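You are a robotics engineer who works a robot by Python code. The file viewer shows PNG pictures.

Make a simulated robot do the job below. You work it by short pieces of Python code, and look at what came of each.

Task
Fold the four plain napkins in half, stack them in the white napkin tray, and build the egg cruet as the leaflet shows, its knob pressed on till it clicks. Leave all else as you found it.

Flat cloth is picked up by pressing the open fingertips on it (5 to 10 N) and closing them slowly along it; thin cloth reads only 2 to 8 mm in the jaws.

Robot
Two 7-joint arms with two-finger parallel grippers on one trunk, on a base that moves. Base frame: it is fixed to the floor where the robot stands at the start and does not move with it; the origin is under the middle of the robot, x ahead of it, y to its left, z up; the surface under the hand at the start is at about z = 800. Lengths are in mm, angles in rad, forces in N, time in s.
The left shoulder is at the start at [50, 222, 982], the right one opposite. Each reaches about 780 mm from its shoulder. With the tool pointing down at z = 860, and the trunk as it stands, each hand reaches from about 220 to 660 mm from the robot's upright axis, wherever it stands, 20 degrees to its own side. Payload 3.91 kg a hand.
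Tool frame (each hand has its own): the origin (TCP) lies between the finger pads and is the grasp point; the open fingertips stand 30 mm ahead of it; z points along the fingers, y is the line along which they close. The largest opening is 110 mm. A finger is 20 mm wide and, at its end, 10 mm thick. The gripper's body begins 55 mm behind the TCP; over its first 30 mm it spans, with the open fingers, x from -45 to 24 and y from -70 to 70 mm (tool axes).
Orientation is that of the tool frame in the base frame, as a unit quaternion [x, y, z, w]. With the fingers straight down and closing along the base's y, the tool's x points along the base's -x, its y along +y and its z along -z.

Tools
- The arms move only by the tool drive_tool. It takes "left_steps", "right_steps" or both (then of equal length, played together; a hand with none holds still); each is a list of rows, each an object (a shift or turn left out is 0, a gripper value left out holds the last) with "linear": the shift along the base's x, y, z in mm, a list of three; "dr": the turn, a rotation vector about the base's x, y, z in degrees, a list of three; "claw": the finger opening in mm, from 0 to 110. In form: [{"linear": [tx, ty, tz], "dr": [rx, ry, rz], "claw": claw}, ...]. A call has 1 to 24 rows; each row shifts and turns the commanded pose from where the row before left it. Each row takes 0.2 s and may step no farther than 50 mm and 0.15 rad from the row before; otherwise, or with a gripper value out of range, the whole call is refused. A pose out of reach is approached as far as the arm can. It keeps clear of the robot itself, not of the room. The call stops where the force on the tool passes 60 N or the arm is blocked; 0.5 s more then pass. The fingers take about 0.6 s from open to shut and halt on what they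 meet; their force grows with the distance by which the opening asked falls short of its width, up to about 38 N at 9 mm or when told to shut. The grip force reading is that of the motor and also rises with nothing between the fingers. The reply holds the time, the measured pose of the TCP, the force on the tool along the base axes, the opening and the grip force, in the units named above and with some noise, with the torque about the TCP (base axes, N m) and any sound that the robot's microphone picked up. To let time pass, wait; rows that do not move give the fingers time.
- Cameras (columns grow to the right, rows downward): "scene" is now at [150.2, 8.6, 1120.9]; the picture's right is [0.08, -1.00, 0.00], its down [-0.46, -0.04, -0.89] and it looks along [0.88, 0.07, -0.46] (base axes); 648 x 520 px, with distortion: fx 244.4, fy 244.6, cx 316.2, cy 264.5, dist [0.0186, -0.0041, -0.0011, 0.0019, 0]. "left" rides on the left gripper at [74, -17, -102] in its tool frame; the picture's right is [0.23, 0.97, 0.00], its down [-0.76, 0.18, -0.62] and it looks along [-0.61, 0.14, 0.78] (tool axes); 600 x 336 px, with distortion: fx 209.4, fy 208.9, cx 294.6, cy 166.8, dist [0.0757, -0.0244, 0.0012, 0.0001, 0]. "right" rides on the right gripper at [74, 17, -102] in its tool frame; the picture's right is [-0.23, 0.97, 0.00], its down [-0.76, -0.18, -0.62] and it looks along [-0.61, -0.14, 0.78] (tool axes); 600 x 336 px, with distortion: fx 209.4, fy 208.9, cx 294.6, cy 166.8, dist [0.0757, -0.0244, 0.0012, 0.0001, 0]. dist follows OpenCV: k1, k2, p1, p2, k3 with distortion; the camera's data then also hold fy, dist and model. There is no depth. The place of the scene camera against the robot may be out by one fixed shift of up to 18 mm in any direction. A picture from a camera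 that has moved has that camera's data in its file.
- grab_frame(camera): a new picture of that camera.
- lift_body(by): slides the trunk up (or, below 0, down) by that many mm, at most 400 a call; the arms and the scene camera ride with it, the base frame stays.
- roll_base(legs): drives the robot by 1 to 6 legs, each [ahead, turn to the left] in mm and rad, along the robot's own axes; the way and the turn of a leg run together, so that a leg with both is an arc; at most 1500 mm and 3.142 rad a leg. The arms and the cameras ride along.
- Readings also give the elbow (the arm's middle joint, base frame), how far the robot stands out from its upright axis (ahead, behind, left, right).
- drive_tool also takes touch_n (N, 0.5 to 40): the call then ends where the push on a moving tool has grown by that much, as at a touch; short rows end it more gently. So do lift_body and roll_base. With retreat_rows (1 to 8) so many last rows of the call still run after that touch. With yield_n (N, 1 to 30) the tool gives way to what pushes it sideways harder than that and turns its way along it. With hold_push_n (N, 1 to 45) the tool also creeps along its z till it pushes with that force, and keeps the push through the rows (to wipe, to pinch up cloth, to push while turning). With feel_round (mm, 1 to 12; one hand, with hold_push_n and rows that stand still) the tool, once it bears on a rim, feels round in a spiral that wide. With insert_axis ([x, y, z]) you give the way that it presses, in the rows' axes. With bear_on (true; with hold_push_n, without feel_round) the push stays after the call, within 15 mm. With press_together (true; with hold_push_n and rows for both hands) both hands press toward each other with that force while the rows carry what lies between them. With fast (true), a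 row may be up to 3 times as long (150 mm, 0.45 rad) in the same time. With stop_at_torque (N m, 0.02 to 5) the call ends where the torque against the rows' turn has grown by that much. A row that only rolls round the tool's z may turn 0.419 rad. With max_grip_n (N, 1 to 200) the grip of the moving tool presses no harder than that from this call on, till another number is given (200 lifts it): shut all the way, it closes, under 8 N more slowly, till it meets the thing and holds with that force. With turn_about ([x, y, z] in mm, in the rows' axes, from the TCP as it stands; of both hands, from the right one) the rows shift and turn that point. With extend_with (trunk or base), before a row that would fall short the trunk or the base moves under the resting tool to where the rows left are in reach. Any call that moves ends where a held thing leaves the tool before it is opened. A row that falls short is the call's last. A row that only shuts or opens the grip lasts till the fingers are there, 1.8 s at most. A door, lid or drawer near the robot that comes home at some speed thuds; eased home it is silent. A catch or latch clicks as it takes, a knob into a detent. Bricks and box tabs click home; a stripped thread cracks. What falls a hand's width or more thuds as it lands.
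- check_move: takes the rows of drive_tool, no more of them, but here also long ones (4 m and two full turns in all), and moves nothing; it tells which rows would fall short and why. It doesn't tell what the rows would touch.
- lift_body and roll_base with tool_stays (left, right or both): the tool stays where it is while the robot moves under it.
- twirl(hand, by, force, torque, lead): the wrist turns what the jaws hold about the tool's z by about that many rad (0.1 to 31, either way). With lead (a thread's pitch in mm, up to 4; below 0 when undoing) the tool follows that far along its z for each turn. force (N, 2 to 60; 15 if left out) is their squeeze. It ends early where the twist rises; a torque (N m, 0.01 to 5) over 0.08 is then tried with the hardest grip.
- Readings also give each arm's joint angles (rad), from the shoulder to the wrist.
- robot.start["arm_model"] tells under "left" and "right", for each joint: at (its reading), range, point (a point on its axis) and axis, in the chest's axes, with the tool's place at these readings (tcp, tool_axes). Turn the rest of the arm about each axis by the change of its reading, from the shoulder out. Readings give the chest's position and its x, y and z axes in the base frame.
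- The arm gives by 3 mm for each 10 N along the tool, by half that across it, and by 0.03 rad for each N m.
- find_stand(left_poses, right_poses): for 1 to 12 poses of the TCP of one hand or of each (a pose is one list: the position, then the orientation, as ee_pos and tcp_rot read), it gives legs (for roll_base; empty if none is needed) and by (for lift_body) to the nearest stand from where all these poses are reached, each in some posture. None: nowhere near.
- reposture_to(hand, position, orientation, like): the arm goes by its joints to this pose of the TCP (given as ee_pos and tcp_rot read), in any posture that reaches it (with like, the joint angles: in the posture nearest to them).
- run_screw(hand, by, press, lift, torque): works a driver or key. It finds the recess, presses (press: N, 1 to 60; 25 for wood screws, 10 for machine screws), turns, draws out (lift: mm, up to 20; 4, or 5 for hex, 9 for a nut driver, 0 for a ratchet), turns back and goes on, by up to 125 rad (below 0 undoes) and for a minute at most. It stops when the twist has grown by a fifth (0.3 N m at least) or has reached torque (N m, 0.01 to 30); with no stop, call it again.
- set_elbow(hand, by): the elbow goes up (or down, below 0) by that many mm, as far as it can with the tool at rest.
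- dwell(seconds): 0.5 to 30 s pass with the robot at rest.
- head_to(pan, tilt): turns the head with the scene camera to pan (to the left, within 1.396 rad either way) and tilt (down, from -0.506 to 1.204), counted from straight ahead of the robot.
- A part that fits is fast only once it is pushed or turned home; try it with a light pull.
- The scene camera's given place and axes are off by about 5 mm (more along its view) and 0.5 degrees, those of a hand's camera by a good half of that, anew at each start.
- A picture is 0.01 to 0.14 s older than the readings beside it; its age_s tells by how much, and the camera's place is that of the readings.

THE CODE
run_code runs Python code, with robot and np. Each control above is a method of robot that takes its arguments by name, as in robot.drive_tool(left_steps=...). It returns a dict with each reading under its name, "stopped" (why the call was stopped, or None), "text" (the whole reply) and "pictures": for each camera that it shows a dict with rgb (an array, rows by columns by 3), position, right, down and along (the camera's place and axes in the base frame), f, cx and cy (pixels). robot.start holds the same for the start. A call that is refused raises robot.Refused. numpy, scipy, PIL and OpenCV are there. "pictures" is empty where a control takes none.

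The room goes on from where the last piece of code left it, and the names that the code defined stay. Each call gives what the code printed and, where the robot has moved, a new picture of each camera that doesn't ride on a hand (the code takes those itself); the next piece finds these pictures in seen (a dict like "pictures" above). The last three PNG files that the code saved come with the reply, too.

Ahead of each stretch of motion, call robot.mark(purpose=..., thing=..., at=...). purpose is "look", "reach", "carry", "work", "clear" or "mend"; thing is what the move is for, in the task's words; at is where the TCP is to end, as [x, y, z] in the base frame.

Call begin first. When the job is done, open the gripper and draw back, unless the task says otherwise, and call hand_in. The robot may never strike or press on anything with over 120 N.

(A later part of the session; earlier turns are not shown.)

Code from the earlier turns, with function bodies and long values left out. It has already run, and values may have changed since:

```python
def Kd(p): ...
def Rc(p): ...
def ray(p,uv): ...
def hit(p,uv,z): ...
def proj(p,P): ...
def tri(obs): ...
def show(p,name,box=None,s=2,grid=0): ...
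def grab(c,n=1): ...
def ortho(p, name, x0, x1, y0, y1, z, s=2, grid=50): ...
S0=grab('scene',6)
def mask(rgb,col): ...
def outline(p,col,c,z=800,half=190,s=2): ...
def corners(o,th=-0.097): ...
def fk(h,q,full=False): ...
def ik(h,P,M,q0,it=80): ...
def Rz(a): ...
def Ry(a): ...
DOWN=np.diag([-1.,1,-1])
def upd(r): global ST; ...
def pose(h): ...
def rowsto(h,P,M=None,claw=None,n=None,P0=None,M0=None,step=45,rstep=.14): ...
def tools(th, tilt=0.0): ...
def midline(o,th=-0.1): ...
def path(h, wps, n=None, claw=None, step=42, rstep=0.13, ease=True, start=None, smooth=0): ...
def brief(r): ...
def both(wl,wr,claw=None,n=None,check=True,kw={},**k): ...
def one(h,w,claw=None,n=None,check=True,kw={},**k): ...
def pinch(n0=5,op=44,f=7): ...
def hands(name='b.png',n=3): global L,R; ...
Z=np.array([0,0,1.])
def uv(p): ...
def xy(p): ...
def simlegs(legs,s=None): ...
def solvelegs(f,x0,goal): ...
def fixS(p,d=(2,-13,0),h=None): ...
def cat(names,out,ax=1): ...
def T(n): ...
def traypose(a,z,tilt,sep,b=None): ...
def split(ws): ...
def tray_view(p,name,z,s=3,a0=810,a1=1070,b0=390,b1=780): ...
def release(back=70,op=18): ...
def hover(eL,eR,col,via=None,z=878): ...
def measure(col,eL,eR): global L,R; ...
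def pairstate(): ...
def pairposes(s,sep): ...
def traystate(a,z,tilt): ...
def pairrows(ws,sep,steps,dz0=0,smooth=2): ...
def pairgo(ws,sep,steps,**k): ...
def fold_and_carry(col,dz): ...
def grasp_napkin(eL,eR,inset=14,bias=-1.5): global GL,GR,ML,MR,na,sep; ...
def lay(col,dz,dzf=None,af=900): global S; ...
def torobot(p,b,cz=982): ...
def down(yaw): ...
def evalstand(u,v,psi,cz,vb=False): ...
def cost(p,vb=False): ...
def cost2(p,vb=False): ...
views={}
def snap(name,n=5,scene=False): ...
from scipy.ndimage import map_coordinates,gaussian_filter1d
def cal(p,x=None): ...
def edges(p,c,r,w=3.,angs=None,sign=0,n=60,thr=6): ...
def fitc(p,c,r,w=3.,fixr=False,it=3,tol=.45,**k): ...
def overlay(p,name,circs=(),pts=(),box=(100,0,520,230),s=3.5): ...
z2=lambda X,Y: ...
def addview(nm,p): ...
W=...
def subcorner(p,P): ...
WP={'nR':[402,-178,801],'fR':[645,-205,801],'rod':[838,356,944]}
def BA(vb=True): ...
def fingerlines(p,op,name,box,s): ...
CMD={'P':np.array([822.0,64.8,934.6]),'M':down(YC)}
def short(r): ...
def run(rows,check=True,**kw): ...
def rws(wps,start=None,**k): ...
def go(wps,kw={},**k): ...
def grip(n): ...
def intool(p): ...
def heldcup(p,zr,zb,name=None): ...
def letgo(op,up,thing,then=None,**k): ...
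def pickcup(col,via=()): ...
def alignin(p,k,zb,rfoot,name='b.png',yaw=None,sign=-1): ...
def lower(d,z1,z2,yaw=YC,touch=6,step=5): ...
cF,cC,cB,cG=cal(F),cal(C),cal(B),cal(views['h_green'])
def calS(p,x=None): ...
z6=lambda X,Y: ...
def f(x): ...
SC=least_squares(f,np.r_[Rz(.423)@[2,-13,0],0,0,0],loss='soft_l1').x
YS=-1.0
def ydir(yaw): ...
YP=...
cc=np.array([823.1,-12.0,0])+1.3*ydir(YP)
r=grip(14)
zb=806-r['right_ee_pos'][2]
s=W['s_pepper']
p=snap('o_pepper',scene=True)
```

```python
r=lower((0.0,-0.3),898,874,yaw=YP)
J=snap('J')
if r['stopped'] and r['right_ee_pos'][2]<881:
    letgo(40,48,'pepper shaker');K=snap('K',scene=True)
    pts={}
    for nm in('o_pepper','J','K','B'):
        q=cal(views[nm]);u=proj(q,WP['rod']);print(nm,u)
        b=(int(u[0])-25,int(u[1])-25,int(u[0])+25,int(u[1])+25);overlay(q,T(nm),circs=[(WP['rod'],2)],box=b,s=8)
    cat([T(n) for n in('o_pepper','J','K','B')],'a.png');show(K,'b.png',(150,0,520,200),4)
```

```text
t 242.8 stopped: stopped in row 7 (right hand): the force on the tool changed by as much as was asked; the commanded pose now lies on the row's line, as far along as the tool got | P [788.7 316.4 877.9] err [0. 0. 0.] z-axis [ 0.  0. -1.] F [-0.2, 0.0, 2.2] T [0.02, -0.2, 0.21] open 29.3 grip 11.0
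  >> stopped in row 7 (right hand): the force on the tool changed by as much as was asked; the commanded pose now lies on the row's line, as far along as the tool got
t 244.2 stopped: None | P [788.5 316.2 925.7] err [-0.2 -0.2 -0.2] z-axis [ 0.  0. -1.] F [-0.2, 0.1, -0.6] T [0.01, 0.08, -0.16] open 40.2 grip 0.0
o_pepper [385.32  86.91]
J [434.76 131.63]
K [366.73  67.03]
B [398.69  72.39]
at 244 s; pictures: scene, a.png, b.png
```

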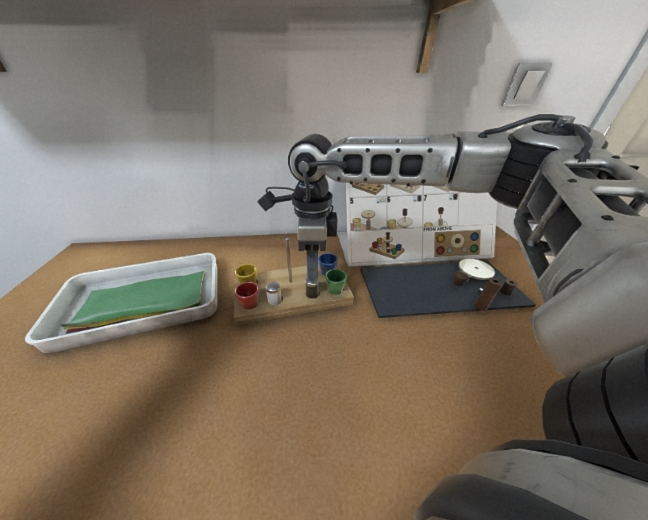

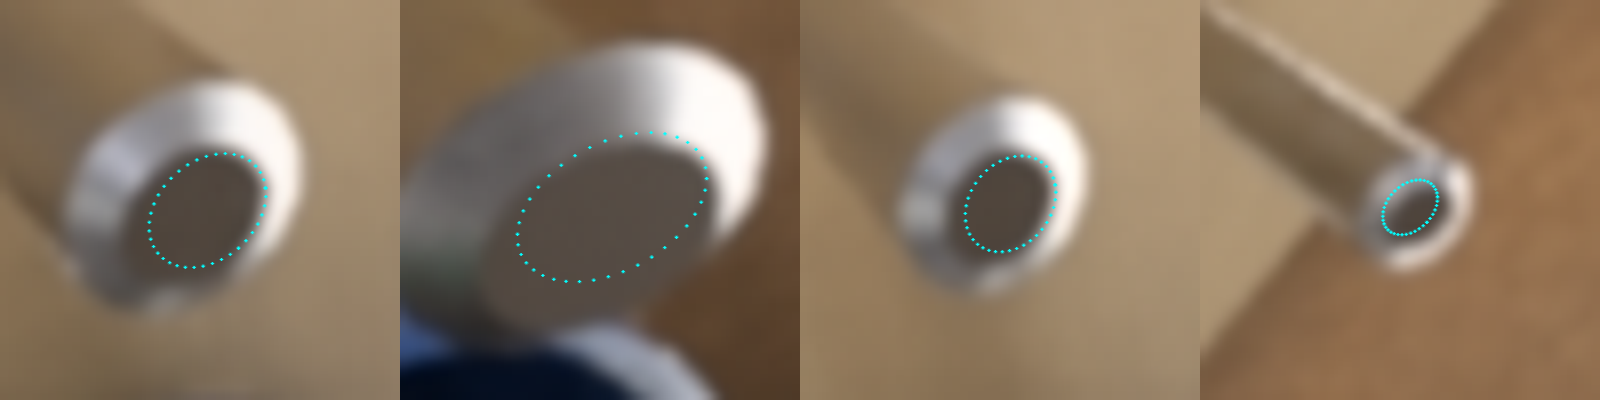

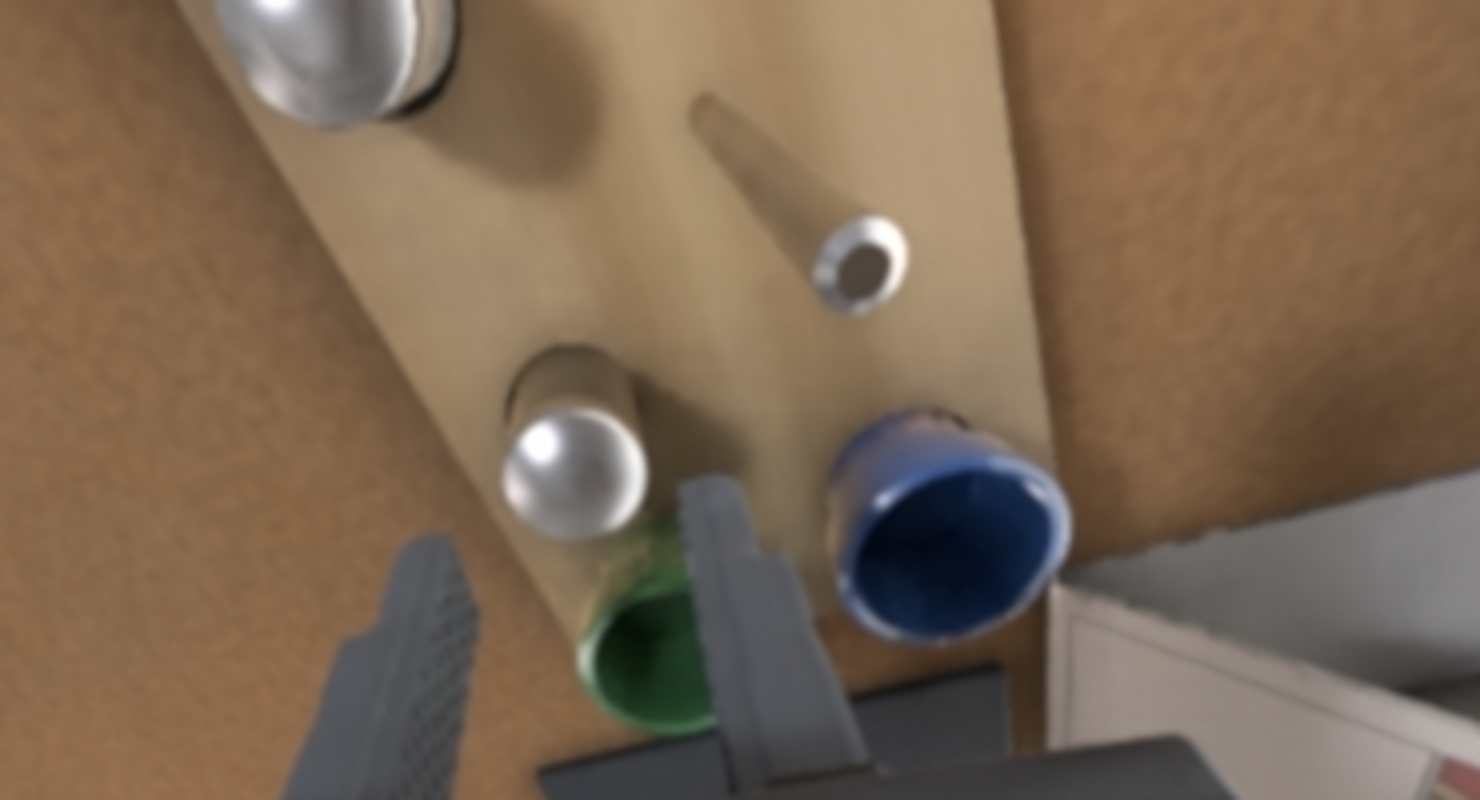

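```python
ROD=np.array([836.2,359.7,946.8]);YR=-1.57
c=np.array([698.9,-48.9,881.2])
robot.mark(purpose="reach",thing="long sleeve of the cruet",at=[c[0],c[1],889])
go([((775,265,935),None),((708,0,945),down(YR)),((c[0],c[1],935),None)],step=40,smooth=1,claw=38)
p=snap('h_long');q=cal(p)
c1,r1,E1,e1=fitc(q,c,4.1,w=2,sign=1,thr=2);c2,r2,E2,e2=fitc(q,c,12,w=2,thr=2);print(c1,r1,len(E1),e1,c2,r2,len(E2),e2)
overlay(q,'a.png',pts=list(E1)+list(E2),box=(150,40,450,220),s=5)
```

```text
t 246.8 stopped: None | P [698.4 -49.5 934.7] err [-0.5 -0.6 -0.3] z-axis [ 0.  0. -1.] F [0.1, 0.9, 0.6] T [-0.08, -0.02, 0.19] open 37.2 grip 0.1
[698.4  -49.21 881.2 ] 4.243040344209998 60 0.04997331785195605 [698.35 -48.97 881.2 ] 11.975637954945395 46 0.18554504967462696
at 247 s; pictures: scene, a.png
```

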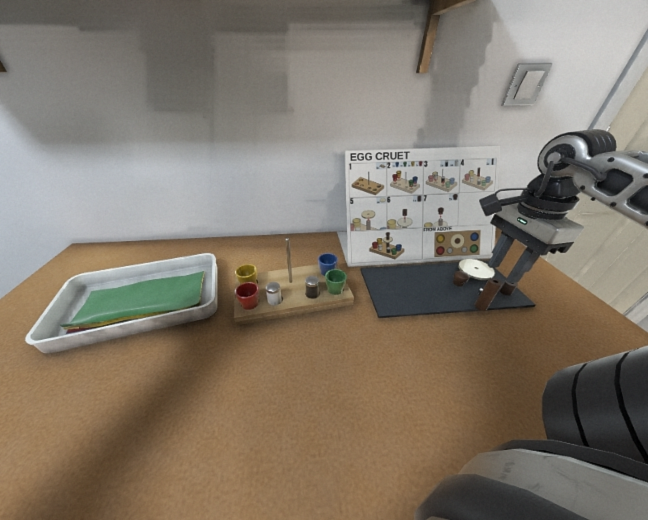

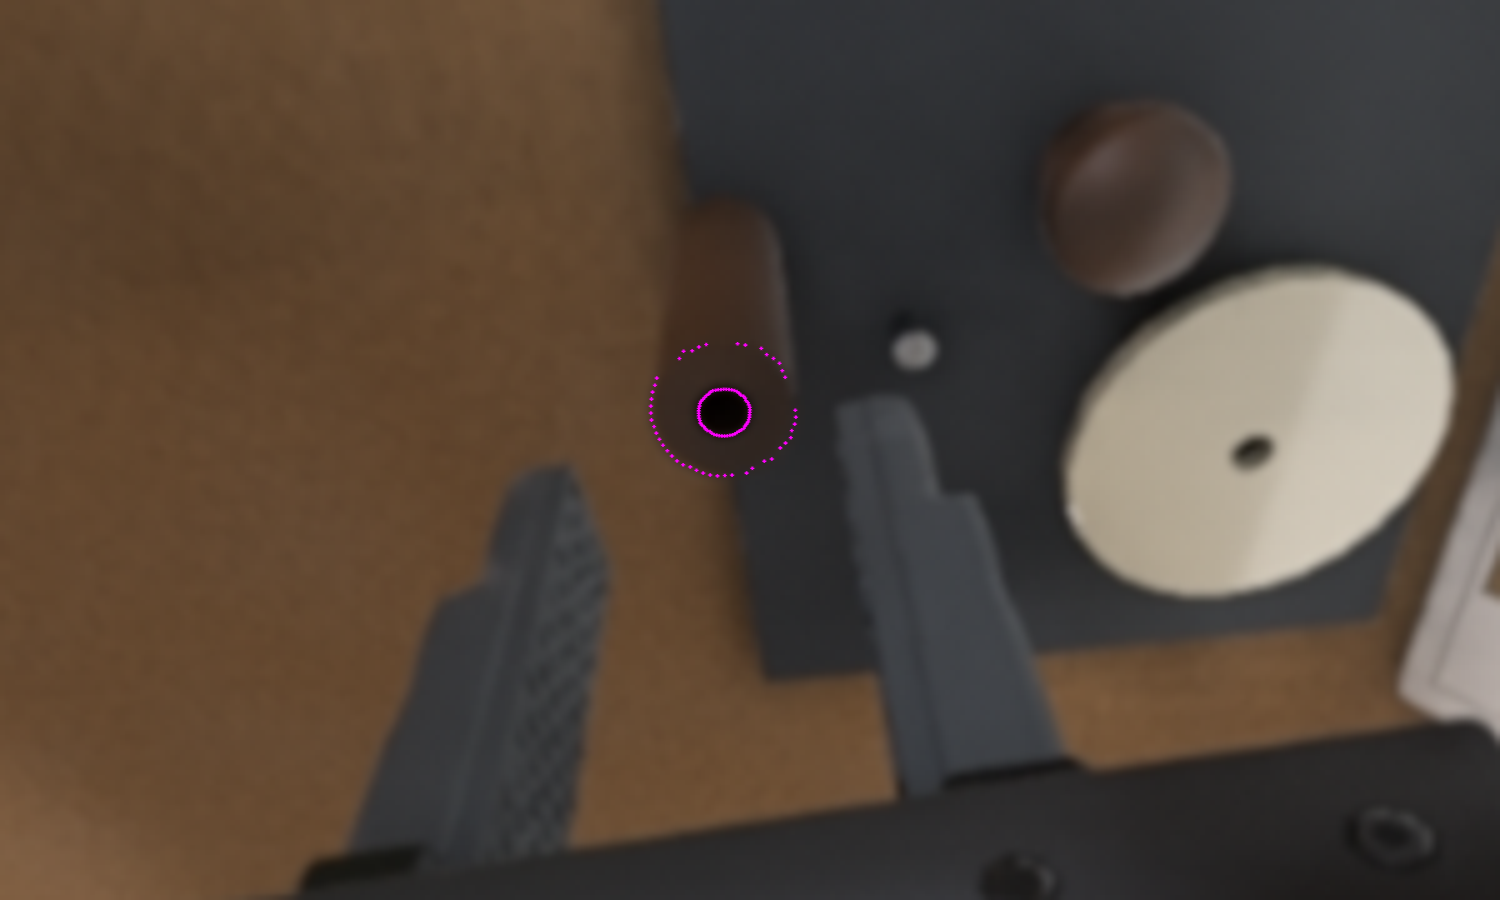

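```python
cc=np.array([698.4,-49.2,0])+1.3*ydir(YR)
go([((cc[0],cc[1],922),None),((cc[0],cc[1],888),None)],step=16)
r=grip(20);assert 20<r['right_opening']<26;zb=806-r['right_ee_pos'][2];zt=881.2-r['right_ee_pos'][2];print(zb,zt)
G0=snap('g_long')
robot.mark(purpose="carry",thing="long sleeve onto the rod",at=[ROD[0]+1.3,ROD[1],910])
zh=ROD[2]-zb
go([((cc[0],cc[1],935),None),((730,60,1010),None),((810,260,zh+22),None),((ROD[0]+1.3,ROD[1]-22,zh+16),None)],step=34,smooth=1)
p=snap('o_long',scene=True)
t=intool(p);c1,r1,E1,e1=fitc(t,[0,-1.3,zt],4.2,w=2,sign=1,thr=2);print('bore top in tool',c1,r1,e1)
c2,r2,E2,e2=fitc(t,[0,-1.3,zb],12,w=2.5,thr=2,fixr=True,angs=np.radians(np.r_[110:251:5]));print('foot in tool',c2,len(E2),e2)
overlay(cal(p),'a.png',circs=[(ROD,3.5)],pts=list(E1)+list(E2),box=(230,40,370,190),s=7);show(views['o_long_s'],'c.png',(250,130,350,290),7)
```

```text
t 248.0 stopped: None | P [699.5 -49.5 887.4] err [-0.2 -0.3 -0.6] z-axis [ 0. -0. -1.] F [1.3, 0.7, 2.7] T [-0.1, 0.05, 0.09] open 37.2 grip 0.0
t 249.3 stopped: None | P [699.3 -49.5 887.5] err [-0.4 -0.3 -0.5] z-axis [-0. -0. -1.] F [1.2, 0.7, 2.8] T [-0.11, 0.04, 0.09] open 21.7 grip 18.7
-81.5 -6.2999999999999545
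t 253.0 stopped: None | P [ 837.3  337.8 1043.3] err [-0.2  0.1 -1. ] z-axis [ 0.   -0.01 -1.  ] F [0.0, -2.3, 0.2] T [0.33, -0.08, -0.02] open 21.7 grip 19.4
bore top in tool [ 0.03 -1.76 -6.3 ] 4.460497709389283 0.08011634158792595
foot in tool [ -0.24  -0.94 -81.5 ] 28 0.11110154227725103
at 253 s; pictures: scene, a.png, c.png
```

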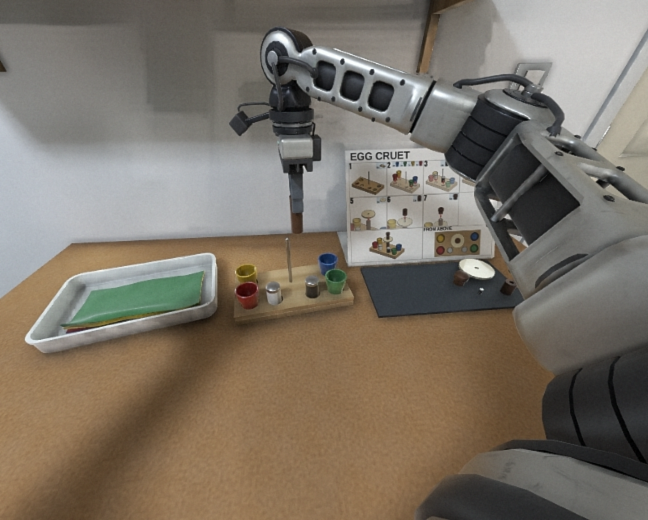

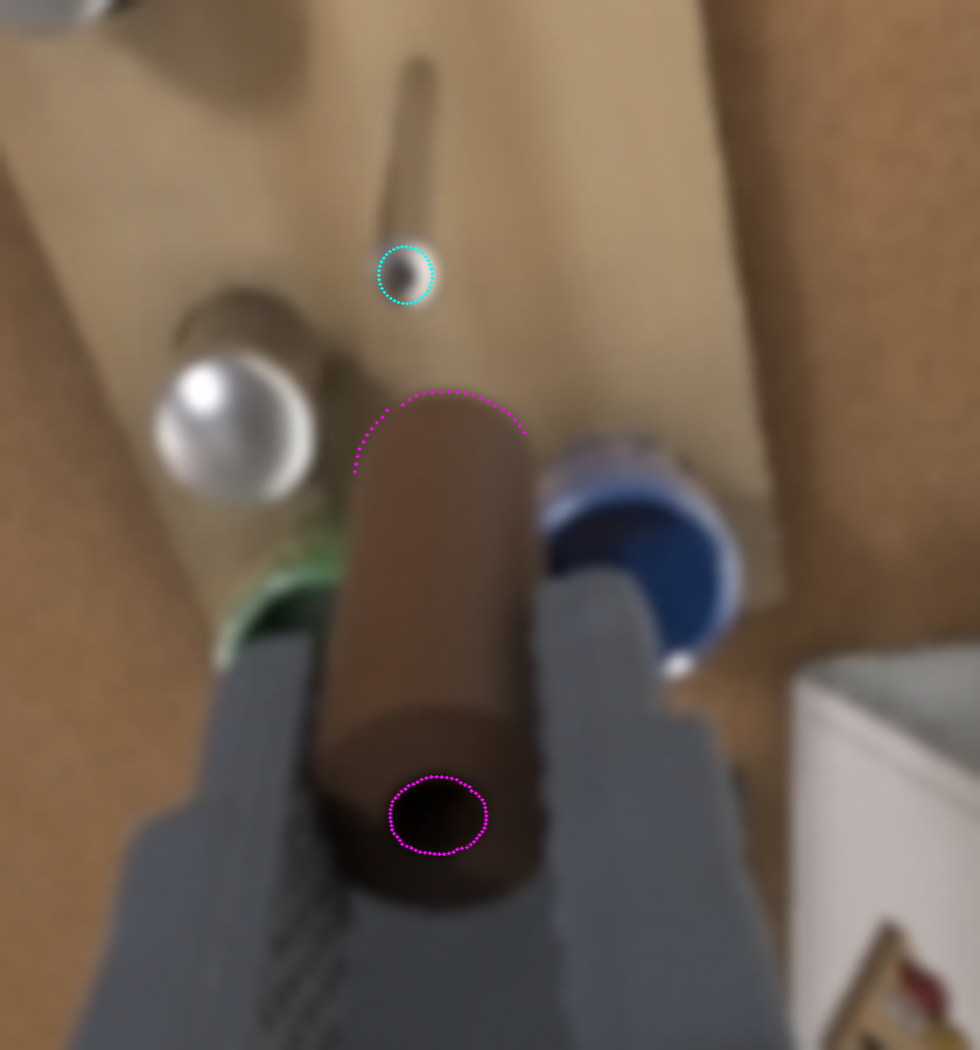

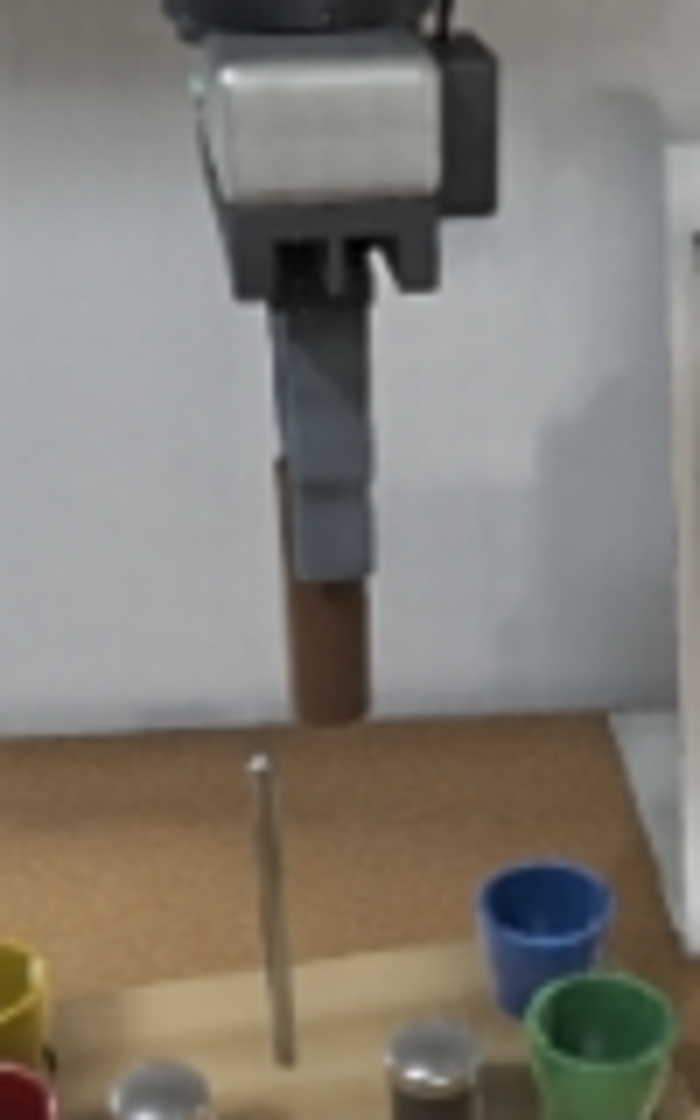

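```python
def world(p,ct): return p['P']+(p['M']@DOWN.T)@np.array(ct)
foot=np.array([-0.2,-1.0,zb]);fw=world(p,foot);print(fw)
d=ROD+[0,0,4]-fw;P=CMD['P']+d
go([((P[0],P[1],P[2]+7),None),(P,None)],step=10)
p=snap('o_long2',scene=True);print('foot now',world(p,foot)-ROD)
q=calS(views['o_long2_s']);u=proj(q,ROD);b=(int(u[0])-14,int(u[1])-22,int(u[0])+14,int(u[1])+22)
show(q,'c.png',b,22)
def profile(q,P0,halfw=20,dz=(0,)):
    # colour profile across the upright line through P0, in mm
    v=P0-q['position'];n=np.cross(Z,v);n/=np.linalg.norm(n);s=np.arange(-halfw,halfw+.01,.25);out=[]
    for z in dz:
        U=proj(q,P0+Z*z+np.outer(s,n));out.append([map_coordinates(q['rgb'][...,k].astype(float),[U[:,1],U[:,0]],order=3) for k in range(3)])
    return s,np.mean(out,0).T,n
def centre(q,P0,r,dz):
    s,v,n=profile(q,P0,r+6,dz);g=np.linalg.norm(np.gradient(v,axis=0),axis=1);e=[]
    for sg in(-1,1):
        m=np.abs(s-sg*r)<3;w=g[m]**3;e.append((s[m]*w).sum()/w.sum())
    return round((e[0]+e[1])/2,2),round((e[1]-e[0])/2,2)
print('rod',centre(q,ROD,3.5,np.arange(-50,-15,2)),'sleeve',centre(q,ROD,12,np.arange(12,36,2)),profile(q,ROD)[2])
overlay(cal(p),'a.png',circs=[(ROD,3.5)],box=(230,40,370,190),s=7)
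```

```text
[836.3  337.54 961.8 ]
t 254.0 stopped: None | P [ 837.3  359.8 1032.2] err [-0.1 -0.1 -1.1] z-axis [-0. -0. -1.] F [-0.2, -0.2, 0.7] T [-0.05, -0.09, -0.01] open 21.7 grip 19.0
foot now [-0.02 -0.05  3.9 ]
rod (np.float64(0.97), np.float64(3.09)) sleeve (np.float64(0.6), np.float64(11.33)) [ 0.05  1.   -0.  ]
at 254 s; pictures: scene, c.png, a.png
```

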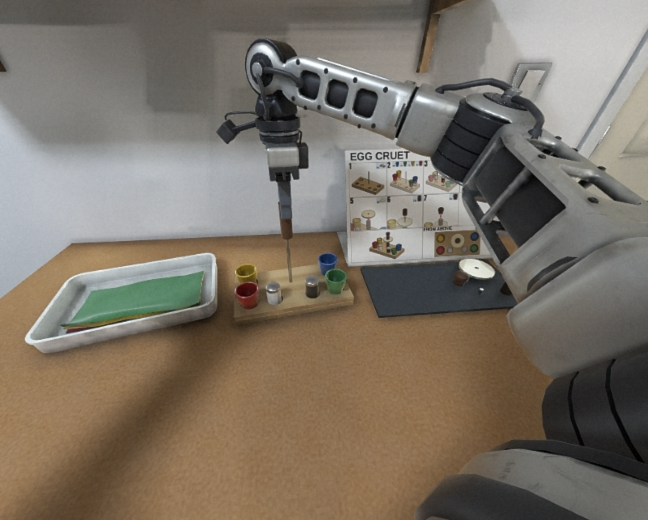

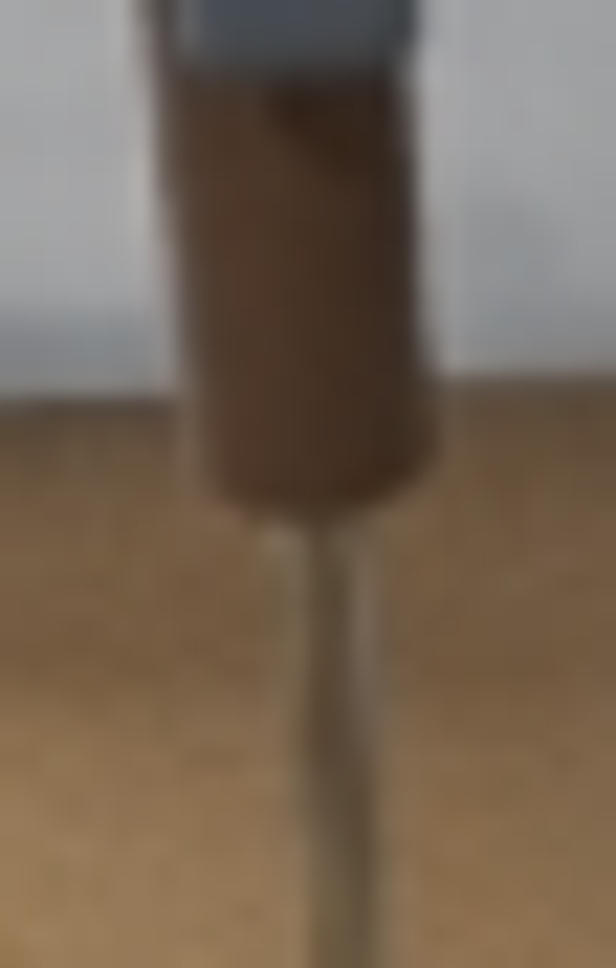

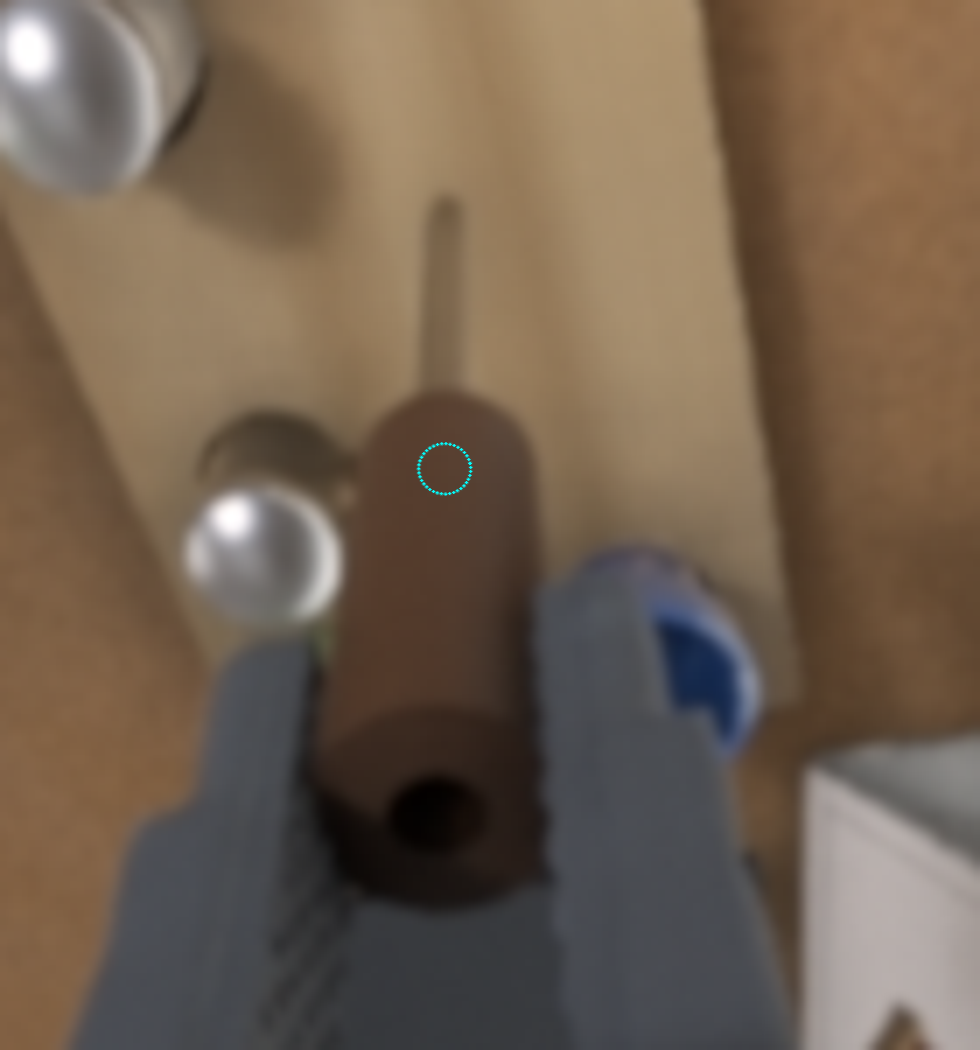

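```python
robot.mark(purpose="work",thing="slide the long sleeve down the rod",at=[837.3,359.8,909.5])
P=CMD['P'].copy()
rows=[{'linear':[0,0,-3]}]*4+[{'linear':[0,0,-7]}]*15+[{'linear':[0,0,-3]}]*4
r=run(rows,touch_n=7)
p=snap('i_long',scene=True);show(p,'a.png',(180,20,420,200),5);show(views['i_long_s'],'c.png',(220,180,380,330),6)
```

```text
t 260.6 stopped: stopped in row 23 (right hand): the force on the tool changed by as much as was asked; the commanded pose now lies on the row's line, as far along as the tool got | P [837.3 359.8 907.4] err [0. 0. 0.] z-axis [ 0.   -0.01 -1.  ] F [0.4, 0.6, 2.4] T [-0.05, 0.0, 0.2] open 21.7 grip 19.2
  >> stopped in row 23 (right hand): the force on the tool changed by as much as was asked; the commanded pose now lies on the row's line, as far along as the tool got
at 261 s; pictures: scene, a.png, c.png
```

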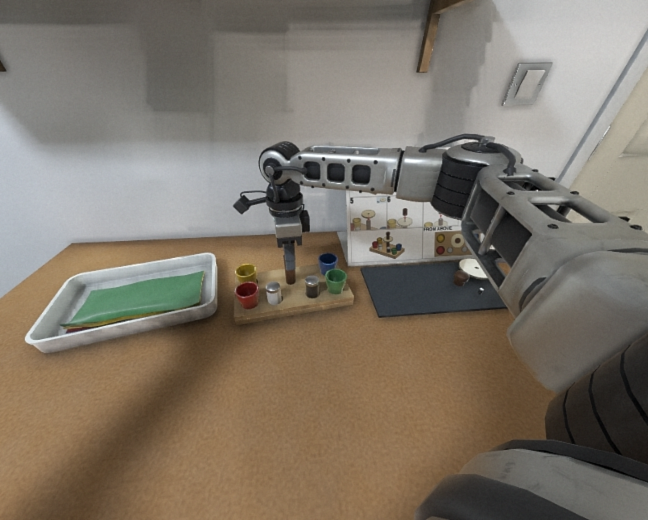

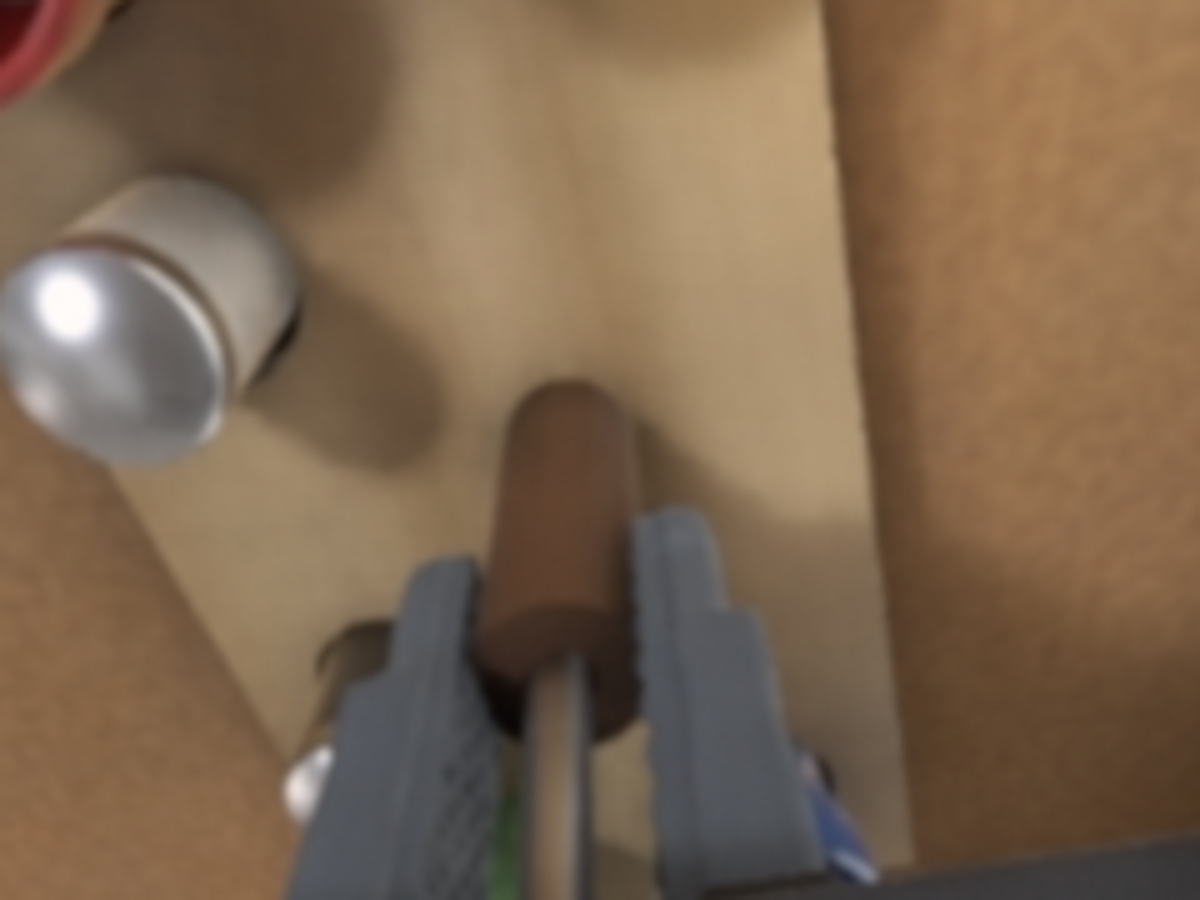

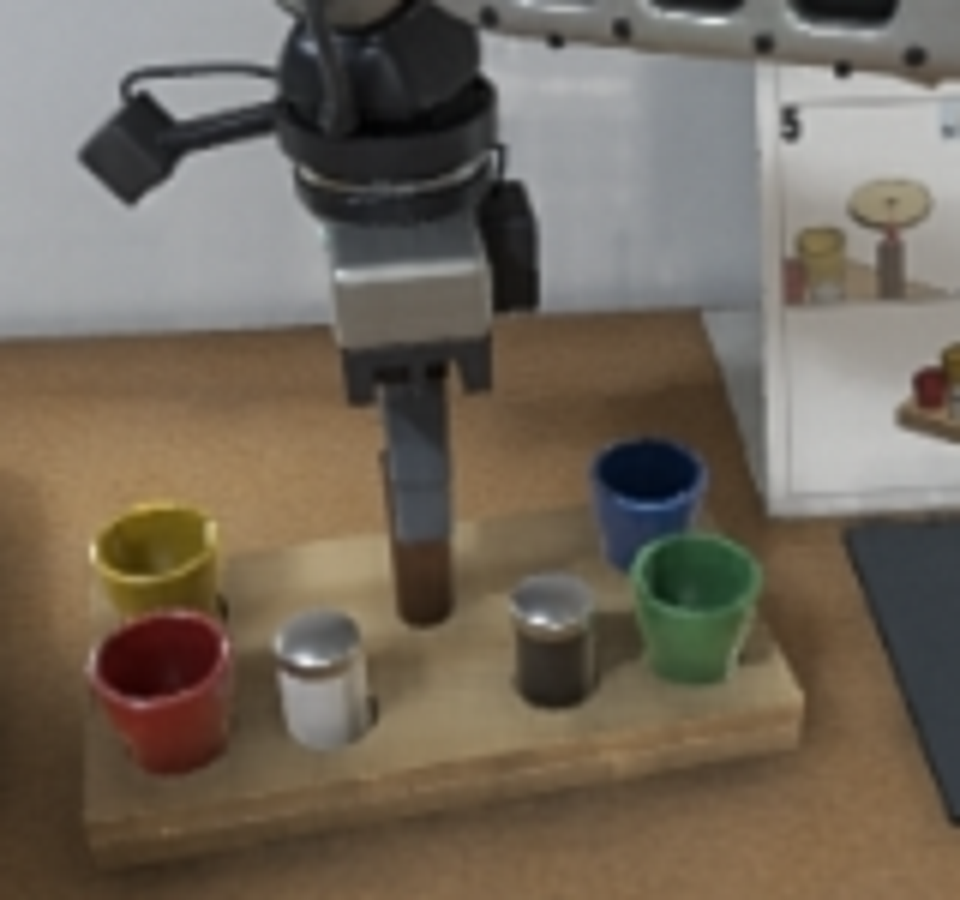

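```python
hl,hp,hs=cal(views['h_long']),cal(views['h_pepper']),cal(views['h_salt'])
X,e=tri([(hl,(400.1,129.9)),(hp,(313.7,180.5)),(hs,(313.9,195.1)),(cF,(214.3,183.5))]);print(X,e)
for nm,q in(('hl',hl),('hp',hp),('hs',hs),('F',cF)):
    for z in(820,823,826):
        c,r,E,e=fitc(q,[X[0],X[1],z],40,w=4,sign=-1);print(nm,z,c,round(r,2),len(E),round(e,2))
sk=calS(views['K_s'])
ks=[(np.r_[X[:2],z],40) for z in(X[2],X[2]-6)]
overlay(sk,'a.png',circs=ks,box=(445,250,525,305),s=16)
s0c=dict(S0);s0c['position']=S0['position']+Rz(-.423)@SC[:3]
show(views['K_s'],'b.png',(445,250,525,305),16,grid=10)
overlay(hl,'c.png',circs=ks,box=(340,45,450,170),s=8)
```

```text
[ 806.87 -115.26  823.21] [array([-0.6, -0.3]), array([ 0.1, -0. ]), array([0.2, 0. ]), array([-0.2,  0.3])]
hl 820 [ 808.72 -118.31  820.  ] 41.19 50 0.18
hl 823 [ 807.46 -116.36  823.  ] 40.65 52 0.2
hl 826 [ 806.19 -114.36  826.  ] 40.09 52 0.2
hp 820 [ 805.58 -118.27  820.  ] 40.72 36 0.19
hp 823 [ 806.56 -115.89  823.  ] 40.41 36 0.2
hp 826 [ 807.29 -113.19  826.  ] 39.78 35 0.2
hs 820 [ 807.38 -118.35  820.  ] 40.22 21 0.23
hs 823 [ 806.19 -115.68  823.  ] 39.85 21 0.26
hs 826 [ 804.25 -112.54  826.  ] 38.8 19 0.21
F 820 [ 807.23 -117.98  820.  ] 40.53 34 0.15
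F 823 [ 807.31 -114.93  823.  ] 40.29 34 0.16
F 826 [ 807.15 -111.83  826.  ] 39.85 34 0.17
at 261 s; pictures: a.png, b.png, c.png
```

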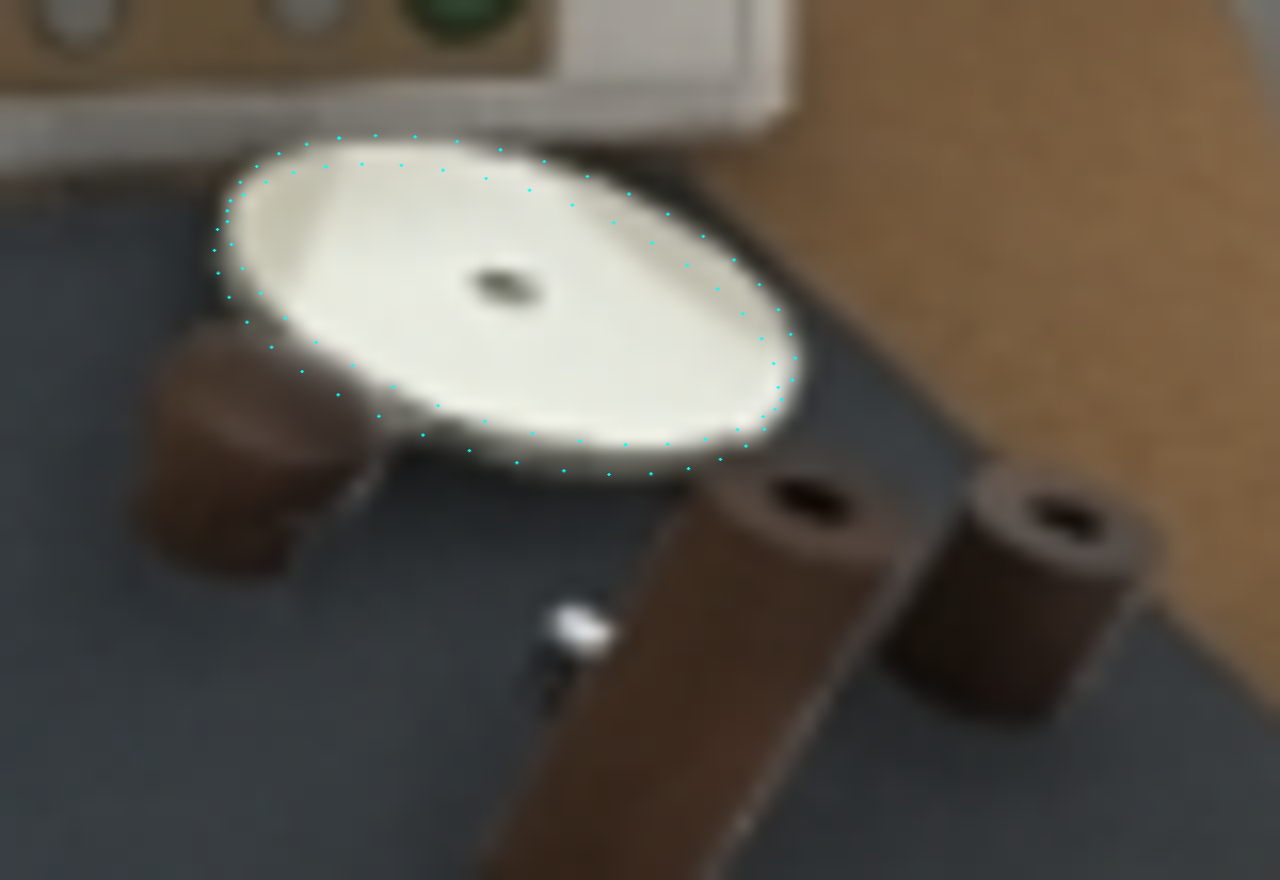

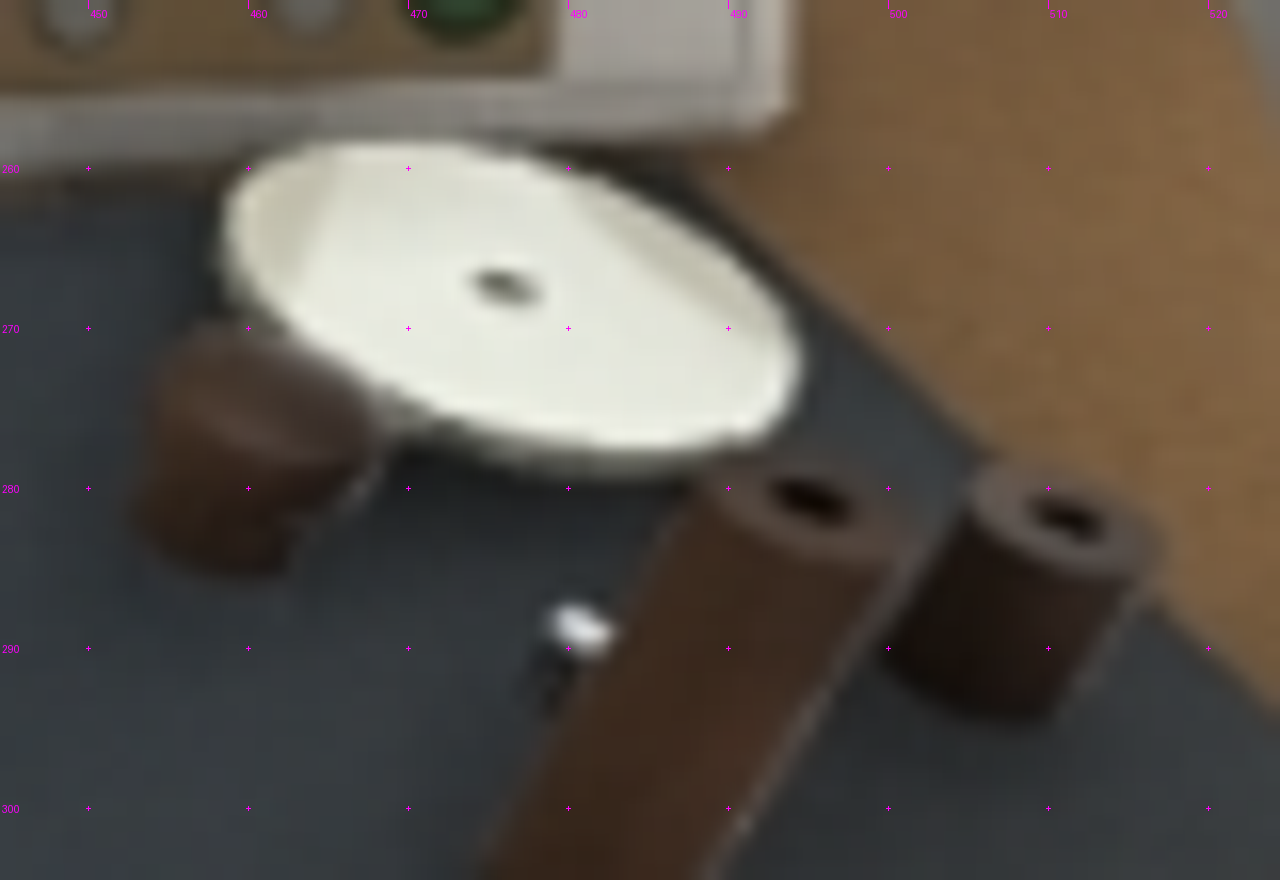

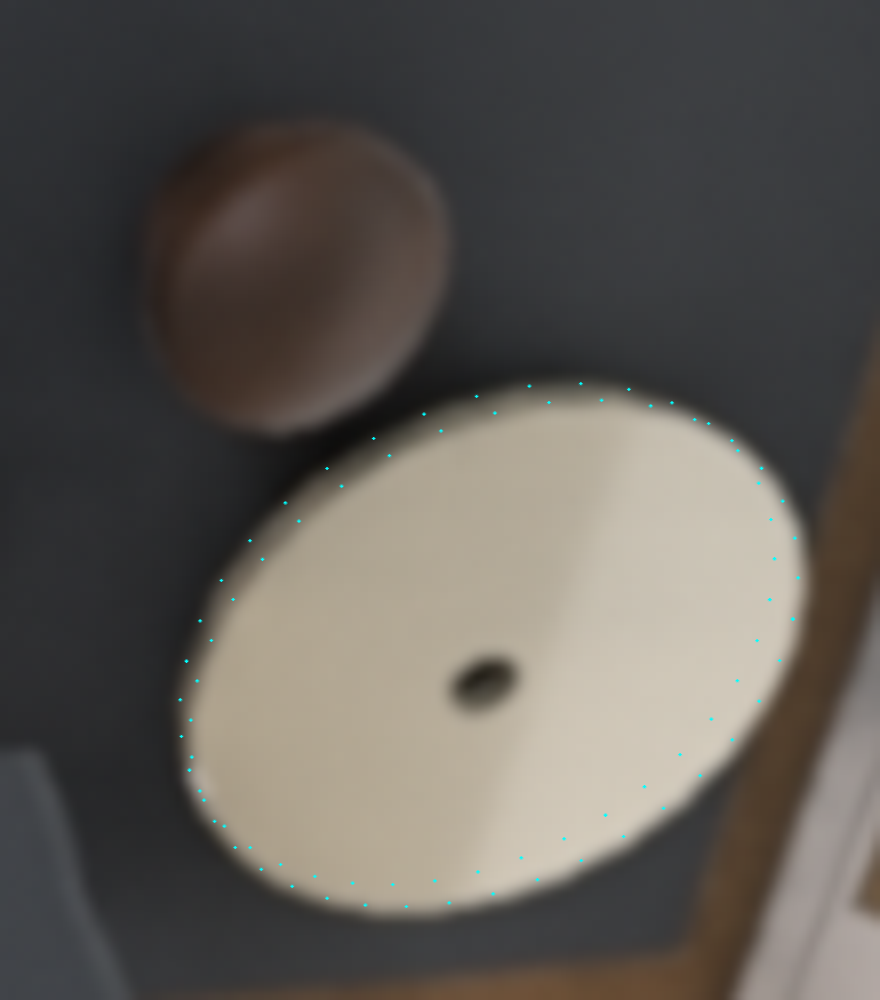

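```python
P=CMD['P'].copy();robot.mark(purpose="clear",thing="long sleeve",at=(P+[0,-45,22]).tolist())
run([{'linear':[0,0,0],'claw':42}]+rws([(P+[0,-4,12],None),(P+[0,-45,24],None)],step=18))
snap('a_long')
c=np.array([806.9,-115.3,823.]);YD=-0.8
robot.mark(purpose="reach",thing="disc of the cruet",at=[c[0],c[1],841])
go([((825,200,932),None),((808,-70,915),down(YD)),((c[0],c[1],888),None)],step=40,smooth=1,claw=95)
p=snap('h_disc');q=cal(p)
c1,r1,E1,e1=fitc(q,c,4.1,w=2,sign=1,thr=2);c2,r2,E2,e2=fitc(q,c,40.3,w=2,sign=-1);print(c1,r1,len(E1),e1,c2,r2,len(E2),e2)
overlay(q,'a.png',pts=list(E1)+list(E2),box=(150,20,450,220),s=5);show(views['a_long'],'b.png',(150,0,450,200),4)
```

```text
t 262.4 stopped: None | P [837.1 314.6 930.8] err [-0.2 -0.2 -0.6] z-axis [ 0. -0. -1.] F [0.5, 0.5, 0.4] T [-0.17, 0.06, -0.03] open 41.7 grip 0.0
t 265.2 stopped: None | P [ 807.  -115.6  887.9] err [ 0.1 -0.3 -0.1] z-axis [-0.01  0.   -1.  ] F [0.2, 0.8, -0.3] T [-0.04, 0.01, 0.07] open 94.9 grip 0.1
[ 807.46 -116.14  823.  ] 4.131216459178735 60 0.08799267671479388 [ 807.47 -115.93  823.  ] 40.26320675552513 57 0.1420539763287348
at 265 s; pictures: scene, a.png, b.png
```

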